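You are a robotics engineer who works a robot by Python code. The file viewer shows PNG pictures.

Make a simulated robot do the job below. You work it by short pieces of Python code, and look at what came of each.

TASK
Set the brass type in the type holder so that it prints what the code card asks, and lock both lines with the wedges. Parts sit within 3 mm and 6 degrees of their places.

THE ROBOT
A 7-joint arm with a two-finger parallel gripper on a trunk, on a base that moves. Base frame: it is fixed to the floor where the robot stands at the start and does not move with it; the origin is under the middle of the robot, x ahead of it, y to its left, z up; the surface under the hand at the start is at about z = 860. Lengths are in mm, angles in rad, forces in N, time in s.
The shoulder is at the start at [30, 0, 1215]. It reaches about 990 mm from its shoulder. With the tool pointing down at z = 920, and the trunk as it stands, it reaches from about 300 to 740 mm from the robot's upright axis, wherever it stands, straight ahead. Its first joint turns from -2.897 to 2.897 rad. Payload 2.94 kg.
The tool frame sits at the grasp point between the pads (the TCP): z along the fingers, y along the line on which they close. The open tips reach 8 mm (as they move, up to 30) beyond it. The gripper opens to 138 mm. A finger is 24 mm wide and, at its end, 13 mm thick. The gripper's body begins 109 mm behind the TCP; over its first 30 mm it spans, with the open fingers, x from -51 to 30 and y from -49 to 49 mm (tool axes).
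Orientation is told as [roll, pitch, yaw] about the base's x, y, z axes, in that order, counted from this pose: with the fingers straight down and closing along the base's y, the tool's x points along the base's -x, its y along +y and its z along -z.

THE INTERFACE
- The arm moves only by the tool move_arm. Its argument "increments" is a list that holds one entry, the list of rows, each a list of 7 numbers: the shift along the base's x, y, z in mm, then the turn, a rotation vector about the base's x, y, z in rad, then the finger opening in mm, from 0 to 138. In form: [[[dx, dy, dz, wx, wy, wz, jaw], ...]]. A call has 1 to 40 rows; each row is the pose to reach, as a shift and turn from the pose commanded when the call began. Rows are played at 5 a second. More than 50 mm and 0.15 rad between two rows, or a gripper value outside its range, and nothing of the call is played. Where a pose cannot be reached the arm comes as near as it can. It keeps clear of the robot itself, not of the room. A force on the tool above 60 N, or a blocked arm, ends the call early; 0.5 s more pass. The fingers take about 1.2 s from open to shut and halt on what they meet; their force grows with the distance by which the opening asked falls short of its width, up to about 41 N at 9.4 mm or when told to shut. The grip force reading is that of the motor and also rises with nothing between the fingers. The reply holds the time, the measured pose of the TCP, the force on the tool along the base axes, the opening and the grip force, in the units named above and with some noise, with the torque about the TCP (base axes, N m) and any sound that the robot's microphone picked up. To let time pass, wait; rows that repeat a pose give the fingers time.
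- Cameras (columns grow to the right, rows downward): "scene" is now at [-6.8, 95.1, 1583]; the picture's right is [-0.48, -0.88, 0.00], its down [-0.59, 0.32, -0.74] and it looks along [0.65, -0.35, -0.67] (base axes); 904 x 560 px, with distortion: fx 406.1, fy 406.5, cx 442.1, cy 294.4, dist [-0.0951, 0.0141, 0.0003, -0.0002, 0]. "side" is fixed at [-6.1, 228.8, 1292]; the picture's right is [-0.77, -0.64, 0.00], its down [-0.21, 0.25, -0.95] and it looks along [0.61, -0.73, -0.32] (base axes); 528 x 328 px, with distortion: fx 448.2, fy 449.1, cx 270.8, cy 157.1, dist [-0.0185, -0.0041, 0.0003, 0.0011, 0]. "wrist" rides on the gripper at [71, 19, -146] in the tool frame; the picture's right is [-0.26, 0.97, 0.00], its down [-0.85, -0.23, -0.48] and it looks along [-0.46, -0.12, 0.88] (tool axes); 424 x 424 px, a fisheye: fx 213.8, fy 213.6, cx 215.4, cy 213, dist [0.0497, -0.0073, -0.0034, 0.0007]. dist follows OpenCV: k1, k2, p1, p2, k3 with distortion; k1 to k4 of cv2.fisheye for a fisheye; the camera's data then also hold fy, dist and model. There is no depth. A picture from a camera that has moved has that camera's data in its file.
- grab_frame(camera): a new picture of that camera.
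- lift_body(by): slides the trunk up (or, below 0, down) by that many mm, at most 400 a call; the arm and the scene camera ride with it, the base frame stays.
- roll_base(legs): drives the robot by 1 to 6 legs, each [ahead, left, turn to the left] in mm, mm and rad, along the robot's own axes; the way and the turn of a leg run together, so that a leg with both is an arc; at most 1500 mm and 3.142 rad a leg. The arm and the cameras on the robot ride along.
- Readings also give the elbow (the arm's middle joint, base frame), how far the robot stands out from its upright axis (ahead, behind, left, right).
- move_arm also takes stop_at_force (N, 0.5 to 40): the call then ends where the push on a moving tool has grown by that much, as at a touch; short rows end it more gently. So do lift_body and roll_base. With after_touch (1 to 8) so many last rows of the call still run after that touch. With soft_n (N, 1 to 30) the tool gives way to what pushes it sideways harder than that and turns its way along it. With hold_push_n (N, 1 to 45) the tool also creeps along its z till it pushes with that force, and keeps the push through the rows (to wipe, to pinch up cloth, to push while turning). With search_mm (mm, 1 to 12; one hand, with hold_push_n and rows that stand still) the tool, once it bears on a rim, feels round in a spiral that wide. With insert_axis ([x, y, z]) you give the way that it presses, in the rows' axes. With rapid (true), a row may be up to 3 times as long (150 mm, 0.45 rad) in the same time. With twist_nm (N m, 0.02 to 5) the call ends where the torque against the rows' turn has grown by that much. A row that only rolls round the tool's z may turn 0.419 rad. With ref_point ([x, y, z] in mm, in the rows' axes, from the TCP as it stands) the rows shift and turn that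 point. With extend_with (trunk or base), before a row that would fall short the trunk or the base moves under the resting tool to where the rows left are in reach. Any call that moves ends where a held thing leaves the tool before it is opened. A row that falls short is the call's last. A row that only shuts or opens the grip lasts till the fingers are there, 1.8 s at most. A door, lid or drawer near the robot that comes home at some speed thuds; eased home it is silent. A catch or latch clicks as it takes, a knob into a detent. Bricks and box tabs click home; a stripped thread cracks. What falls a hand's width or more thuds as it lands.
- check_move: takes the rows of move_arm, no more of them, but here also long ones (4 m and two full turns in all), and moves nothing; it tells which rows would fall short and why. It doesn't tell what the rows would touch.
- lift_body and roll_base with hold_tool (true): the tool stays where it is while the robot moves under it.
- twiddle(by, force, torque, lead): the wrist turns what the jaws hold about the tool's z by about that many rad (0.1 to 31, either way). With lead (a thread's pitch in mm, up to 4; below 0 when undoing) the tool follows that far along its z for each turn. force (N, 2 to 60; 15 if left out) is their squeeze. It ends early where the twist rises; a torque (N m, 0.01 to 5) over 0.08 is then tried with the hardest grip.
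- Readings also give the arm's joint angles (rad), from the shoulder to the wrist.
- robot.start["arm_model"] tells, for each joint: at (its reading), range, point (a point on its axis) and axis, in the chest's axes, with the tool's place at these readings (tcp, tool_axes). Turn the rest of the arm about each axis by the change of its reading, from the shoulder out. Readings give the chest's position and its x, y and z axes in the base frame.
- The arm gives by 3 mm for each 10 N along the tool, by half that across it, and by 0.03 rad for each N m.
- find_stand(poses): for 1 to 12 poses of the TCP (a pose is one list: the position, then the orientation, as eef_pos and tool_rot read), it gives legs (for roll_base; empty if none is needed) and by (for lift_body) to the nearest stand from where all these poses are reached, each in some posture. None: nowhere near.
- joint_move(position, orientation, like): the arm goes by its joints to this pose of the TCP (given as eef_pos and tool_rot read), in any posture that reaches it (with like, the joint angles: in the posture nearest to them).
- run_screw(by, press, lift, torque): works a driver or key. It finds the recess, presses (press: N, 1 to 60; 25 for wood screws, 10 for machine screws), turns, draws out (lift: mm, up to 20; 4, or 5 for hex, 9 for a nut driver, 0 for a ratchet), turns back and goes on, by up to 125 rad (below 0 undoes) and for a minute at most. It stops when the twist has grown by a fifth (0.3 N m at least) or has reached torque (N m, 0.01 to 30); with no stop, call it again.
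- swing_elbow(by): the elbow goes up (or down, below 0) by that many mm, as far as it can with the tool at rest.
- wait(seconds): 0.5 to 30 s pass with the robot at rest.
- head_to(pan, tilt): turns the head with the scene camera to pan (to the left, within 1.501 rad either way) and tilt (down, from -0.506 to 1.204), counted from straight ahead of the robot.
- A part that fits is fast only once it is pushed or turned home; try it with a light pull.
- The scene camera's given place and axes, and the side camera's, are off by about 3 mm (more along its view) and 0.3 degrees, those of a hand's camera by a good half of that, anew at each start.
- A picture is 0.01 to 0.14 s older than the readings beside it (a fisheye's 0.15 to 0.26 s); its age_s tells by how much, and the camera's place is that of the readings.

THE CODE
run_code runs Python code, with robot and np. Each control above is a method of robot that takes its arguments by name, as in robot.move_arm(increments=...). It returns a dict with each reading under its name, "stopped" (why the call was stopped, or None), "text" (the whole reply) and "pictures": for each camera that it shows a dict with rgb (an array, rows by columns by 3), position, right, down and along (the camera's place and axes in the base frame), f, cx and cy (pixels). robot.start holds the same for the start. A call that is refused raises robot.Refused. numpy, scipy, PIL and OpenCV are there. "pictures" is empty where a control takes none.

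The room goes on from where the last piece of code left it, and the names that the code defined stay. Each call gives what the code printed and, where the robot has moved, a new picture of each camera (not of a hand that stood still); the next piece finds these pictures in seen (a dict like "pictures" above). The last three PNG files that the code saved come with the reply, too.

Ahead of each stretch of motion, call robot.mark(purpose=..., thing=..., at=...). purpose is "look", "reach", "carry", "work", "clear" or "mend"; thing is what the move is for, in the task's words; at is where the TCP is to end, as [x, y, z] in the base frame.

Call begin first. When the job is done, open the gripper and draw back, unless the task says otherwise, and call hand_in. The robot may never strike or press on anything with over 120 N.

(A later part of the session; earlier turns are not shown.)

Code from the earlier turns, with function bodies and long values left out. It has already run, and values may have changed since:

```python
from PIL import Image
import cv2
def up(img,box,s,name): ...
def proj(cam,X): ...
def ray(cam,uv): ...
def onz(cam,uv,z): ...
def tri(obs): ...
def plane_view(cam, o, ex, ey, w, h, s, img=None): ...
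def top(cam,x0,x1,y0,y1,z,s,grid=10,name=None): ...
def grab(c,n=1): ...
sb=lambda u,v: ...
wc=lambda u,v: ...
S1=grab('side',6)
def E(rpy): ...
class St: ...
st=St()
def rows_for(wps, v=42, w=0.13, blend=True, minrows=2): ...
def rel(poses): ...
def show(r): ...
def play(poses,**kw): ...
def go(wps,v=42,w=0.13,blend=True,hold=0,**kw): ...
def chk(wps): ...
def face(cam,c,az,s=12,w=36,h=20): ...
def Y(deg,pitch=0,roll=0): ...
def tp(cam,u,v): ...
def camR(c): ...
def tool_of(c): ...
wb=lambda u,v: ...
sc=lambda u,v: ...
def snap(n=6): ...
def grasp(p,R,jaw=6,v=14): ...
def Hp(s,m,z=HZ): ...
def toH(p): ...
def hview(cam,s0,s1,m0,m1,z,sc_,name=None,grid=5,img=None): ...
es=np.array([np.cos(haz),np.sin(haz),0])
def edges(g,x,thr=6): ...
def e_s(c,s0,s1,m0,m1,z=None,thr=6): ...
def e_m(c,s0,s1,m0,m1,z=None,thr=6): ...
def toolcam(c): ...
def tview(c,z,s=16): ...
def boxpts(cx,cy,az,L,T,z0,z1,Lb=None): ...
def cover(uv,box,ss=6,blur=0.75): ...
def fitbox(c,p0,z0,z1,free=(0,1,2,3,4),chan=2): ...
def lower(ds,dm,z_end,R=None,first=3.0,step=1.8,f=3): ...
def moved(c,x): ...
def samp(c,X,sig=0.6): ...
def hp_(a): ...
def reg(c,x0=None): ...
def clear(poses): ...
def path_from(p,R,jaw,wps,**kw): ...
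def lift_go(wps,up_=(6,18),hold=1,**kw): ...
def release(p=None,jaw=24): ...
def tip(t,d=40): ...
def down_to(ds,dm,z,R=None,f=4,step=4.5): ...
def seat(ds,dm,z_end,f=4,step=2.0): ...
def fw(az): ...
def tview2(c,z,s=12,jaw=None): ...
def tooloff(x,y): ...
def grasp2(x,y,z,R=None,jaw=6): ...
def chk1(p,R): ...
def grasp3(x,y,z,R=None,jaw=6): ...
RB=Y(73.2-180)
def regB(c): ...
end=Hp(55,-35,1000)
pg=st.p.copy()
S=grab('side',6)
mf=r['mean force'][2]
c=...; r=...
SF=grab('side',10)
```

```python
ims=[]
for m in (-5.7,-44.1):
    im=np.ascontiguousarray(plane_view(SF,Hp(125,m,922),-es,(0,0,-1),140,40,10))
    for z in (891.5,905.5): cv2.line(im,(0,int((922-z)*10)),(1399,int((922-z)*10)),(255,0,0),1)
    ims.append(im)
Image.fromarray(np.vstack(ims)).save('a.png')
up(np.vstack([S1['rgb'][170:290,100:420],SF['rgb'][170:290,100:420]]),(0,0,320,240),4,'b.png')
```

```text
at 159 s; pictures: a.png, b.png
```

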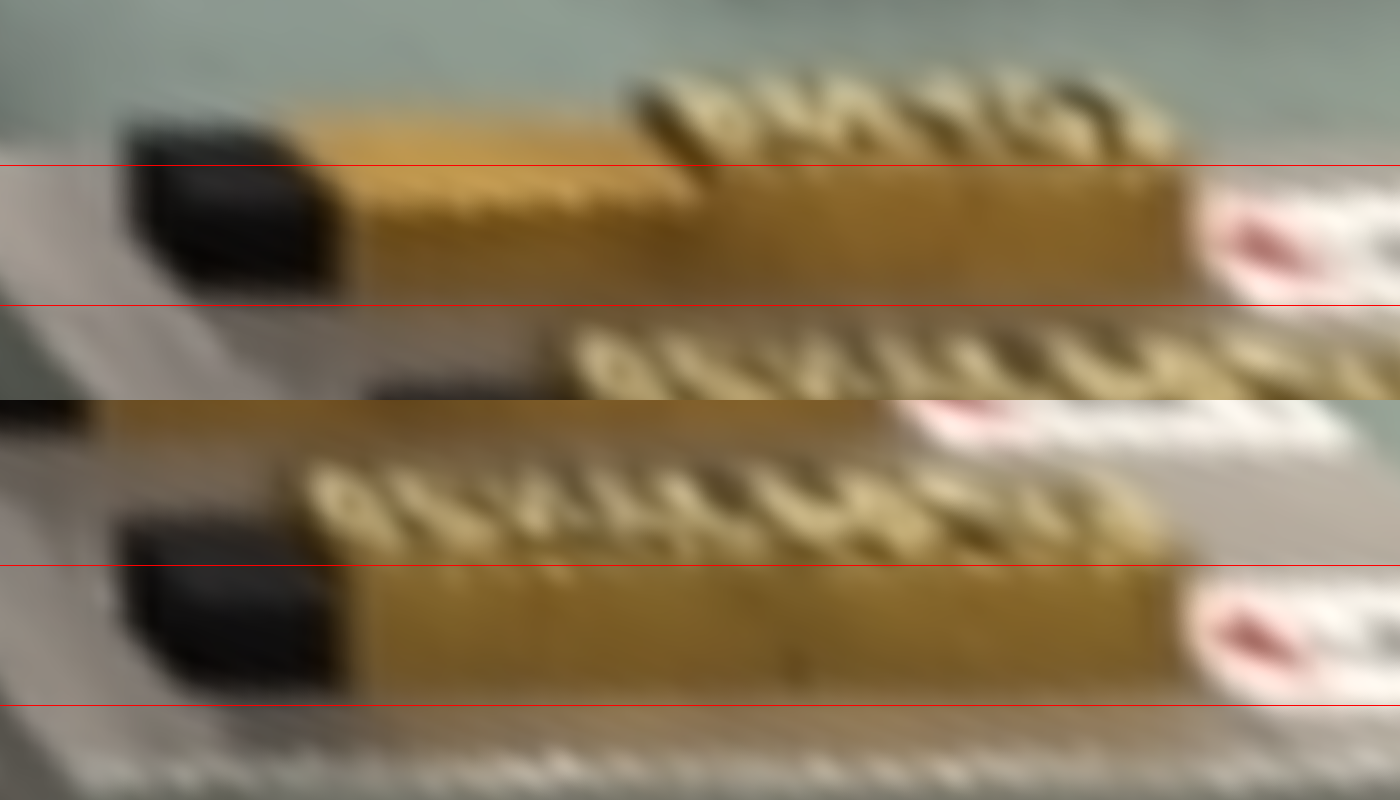

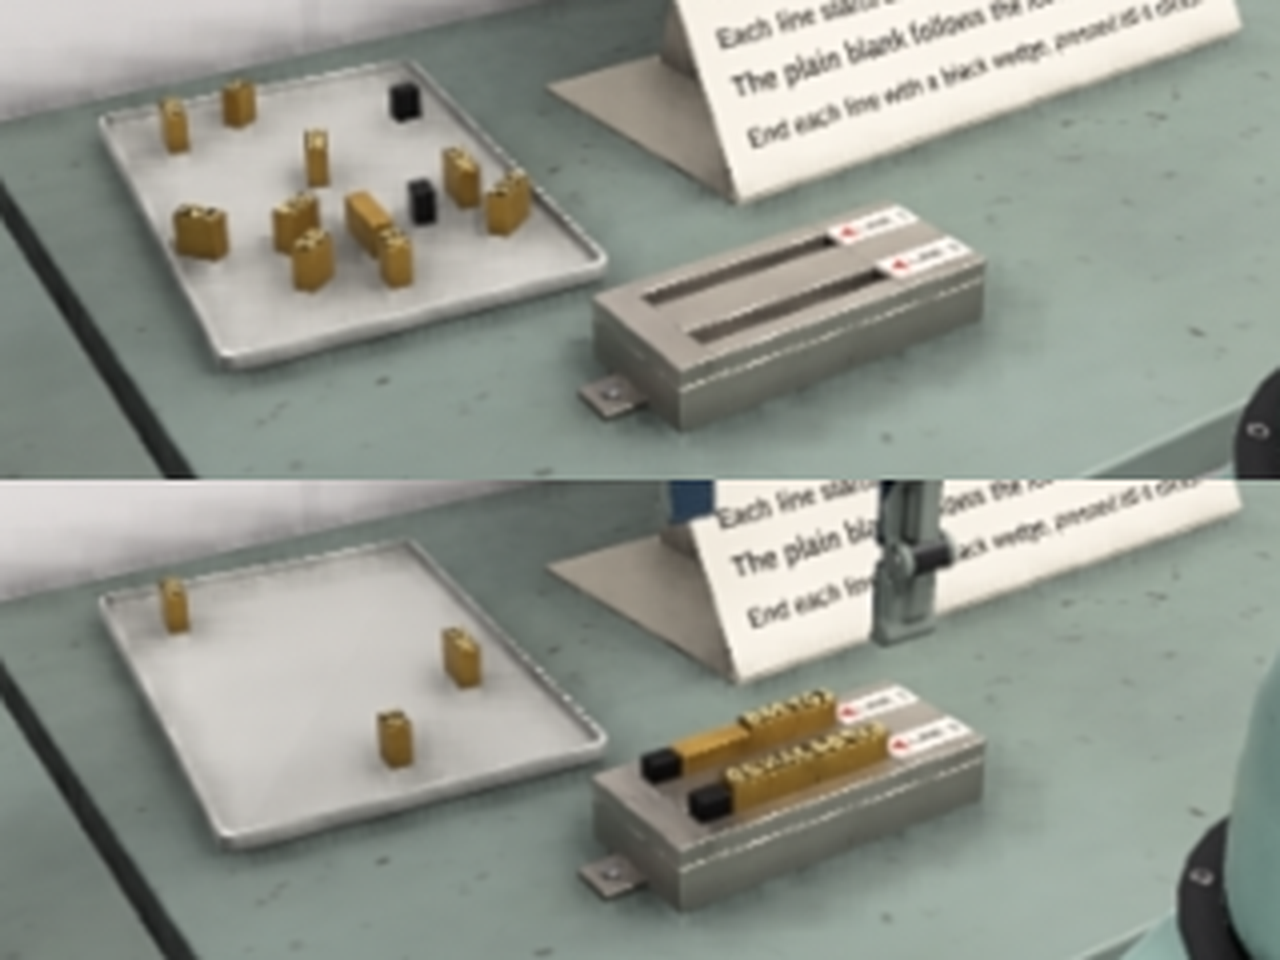

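Request:
hand_in()

```text
Handed in.
```

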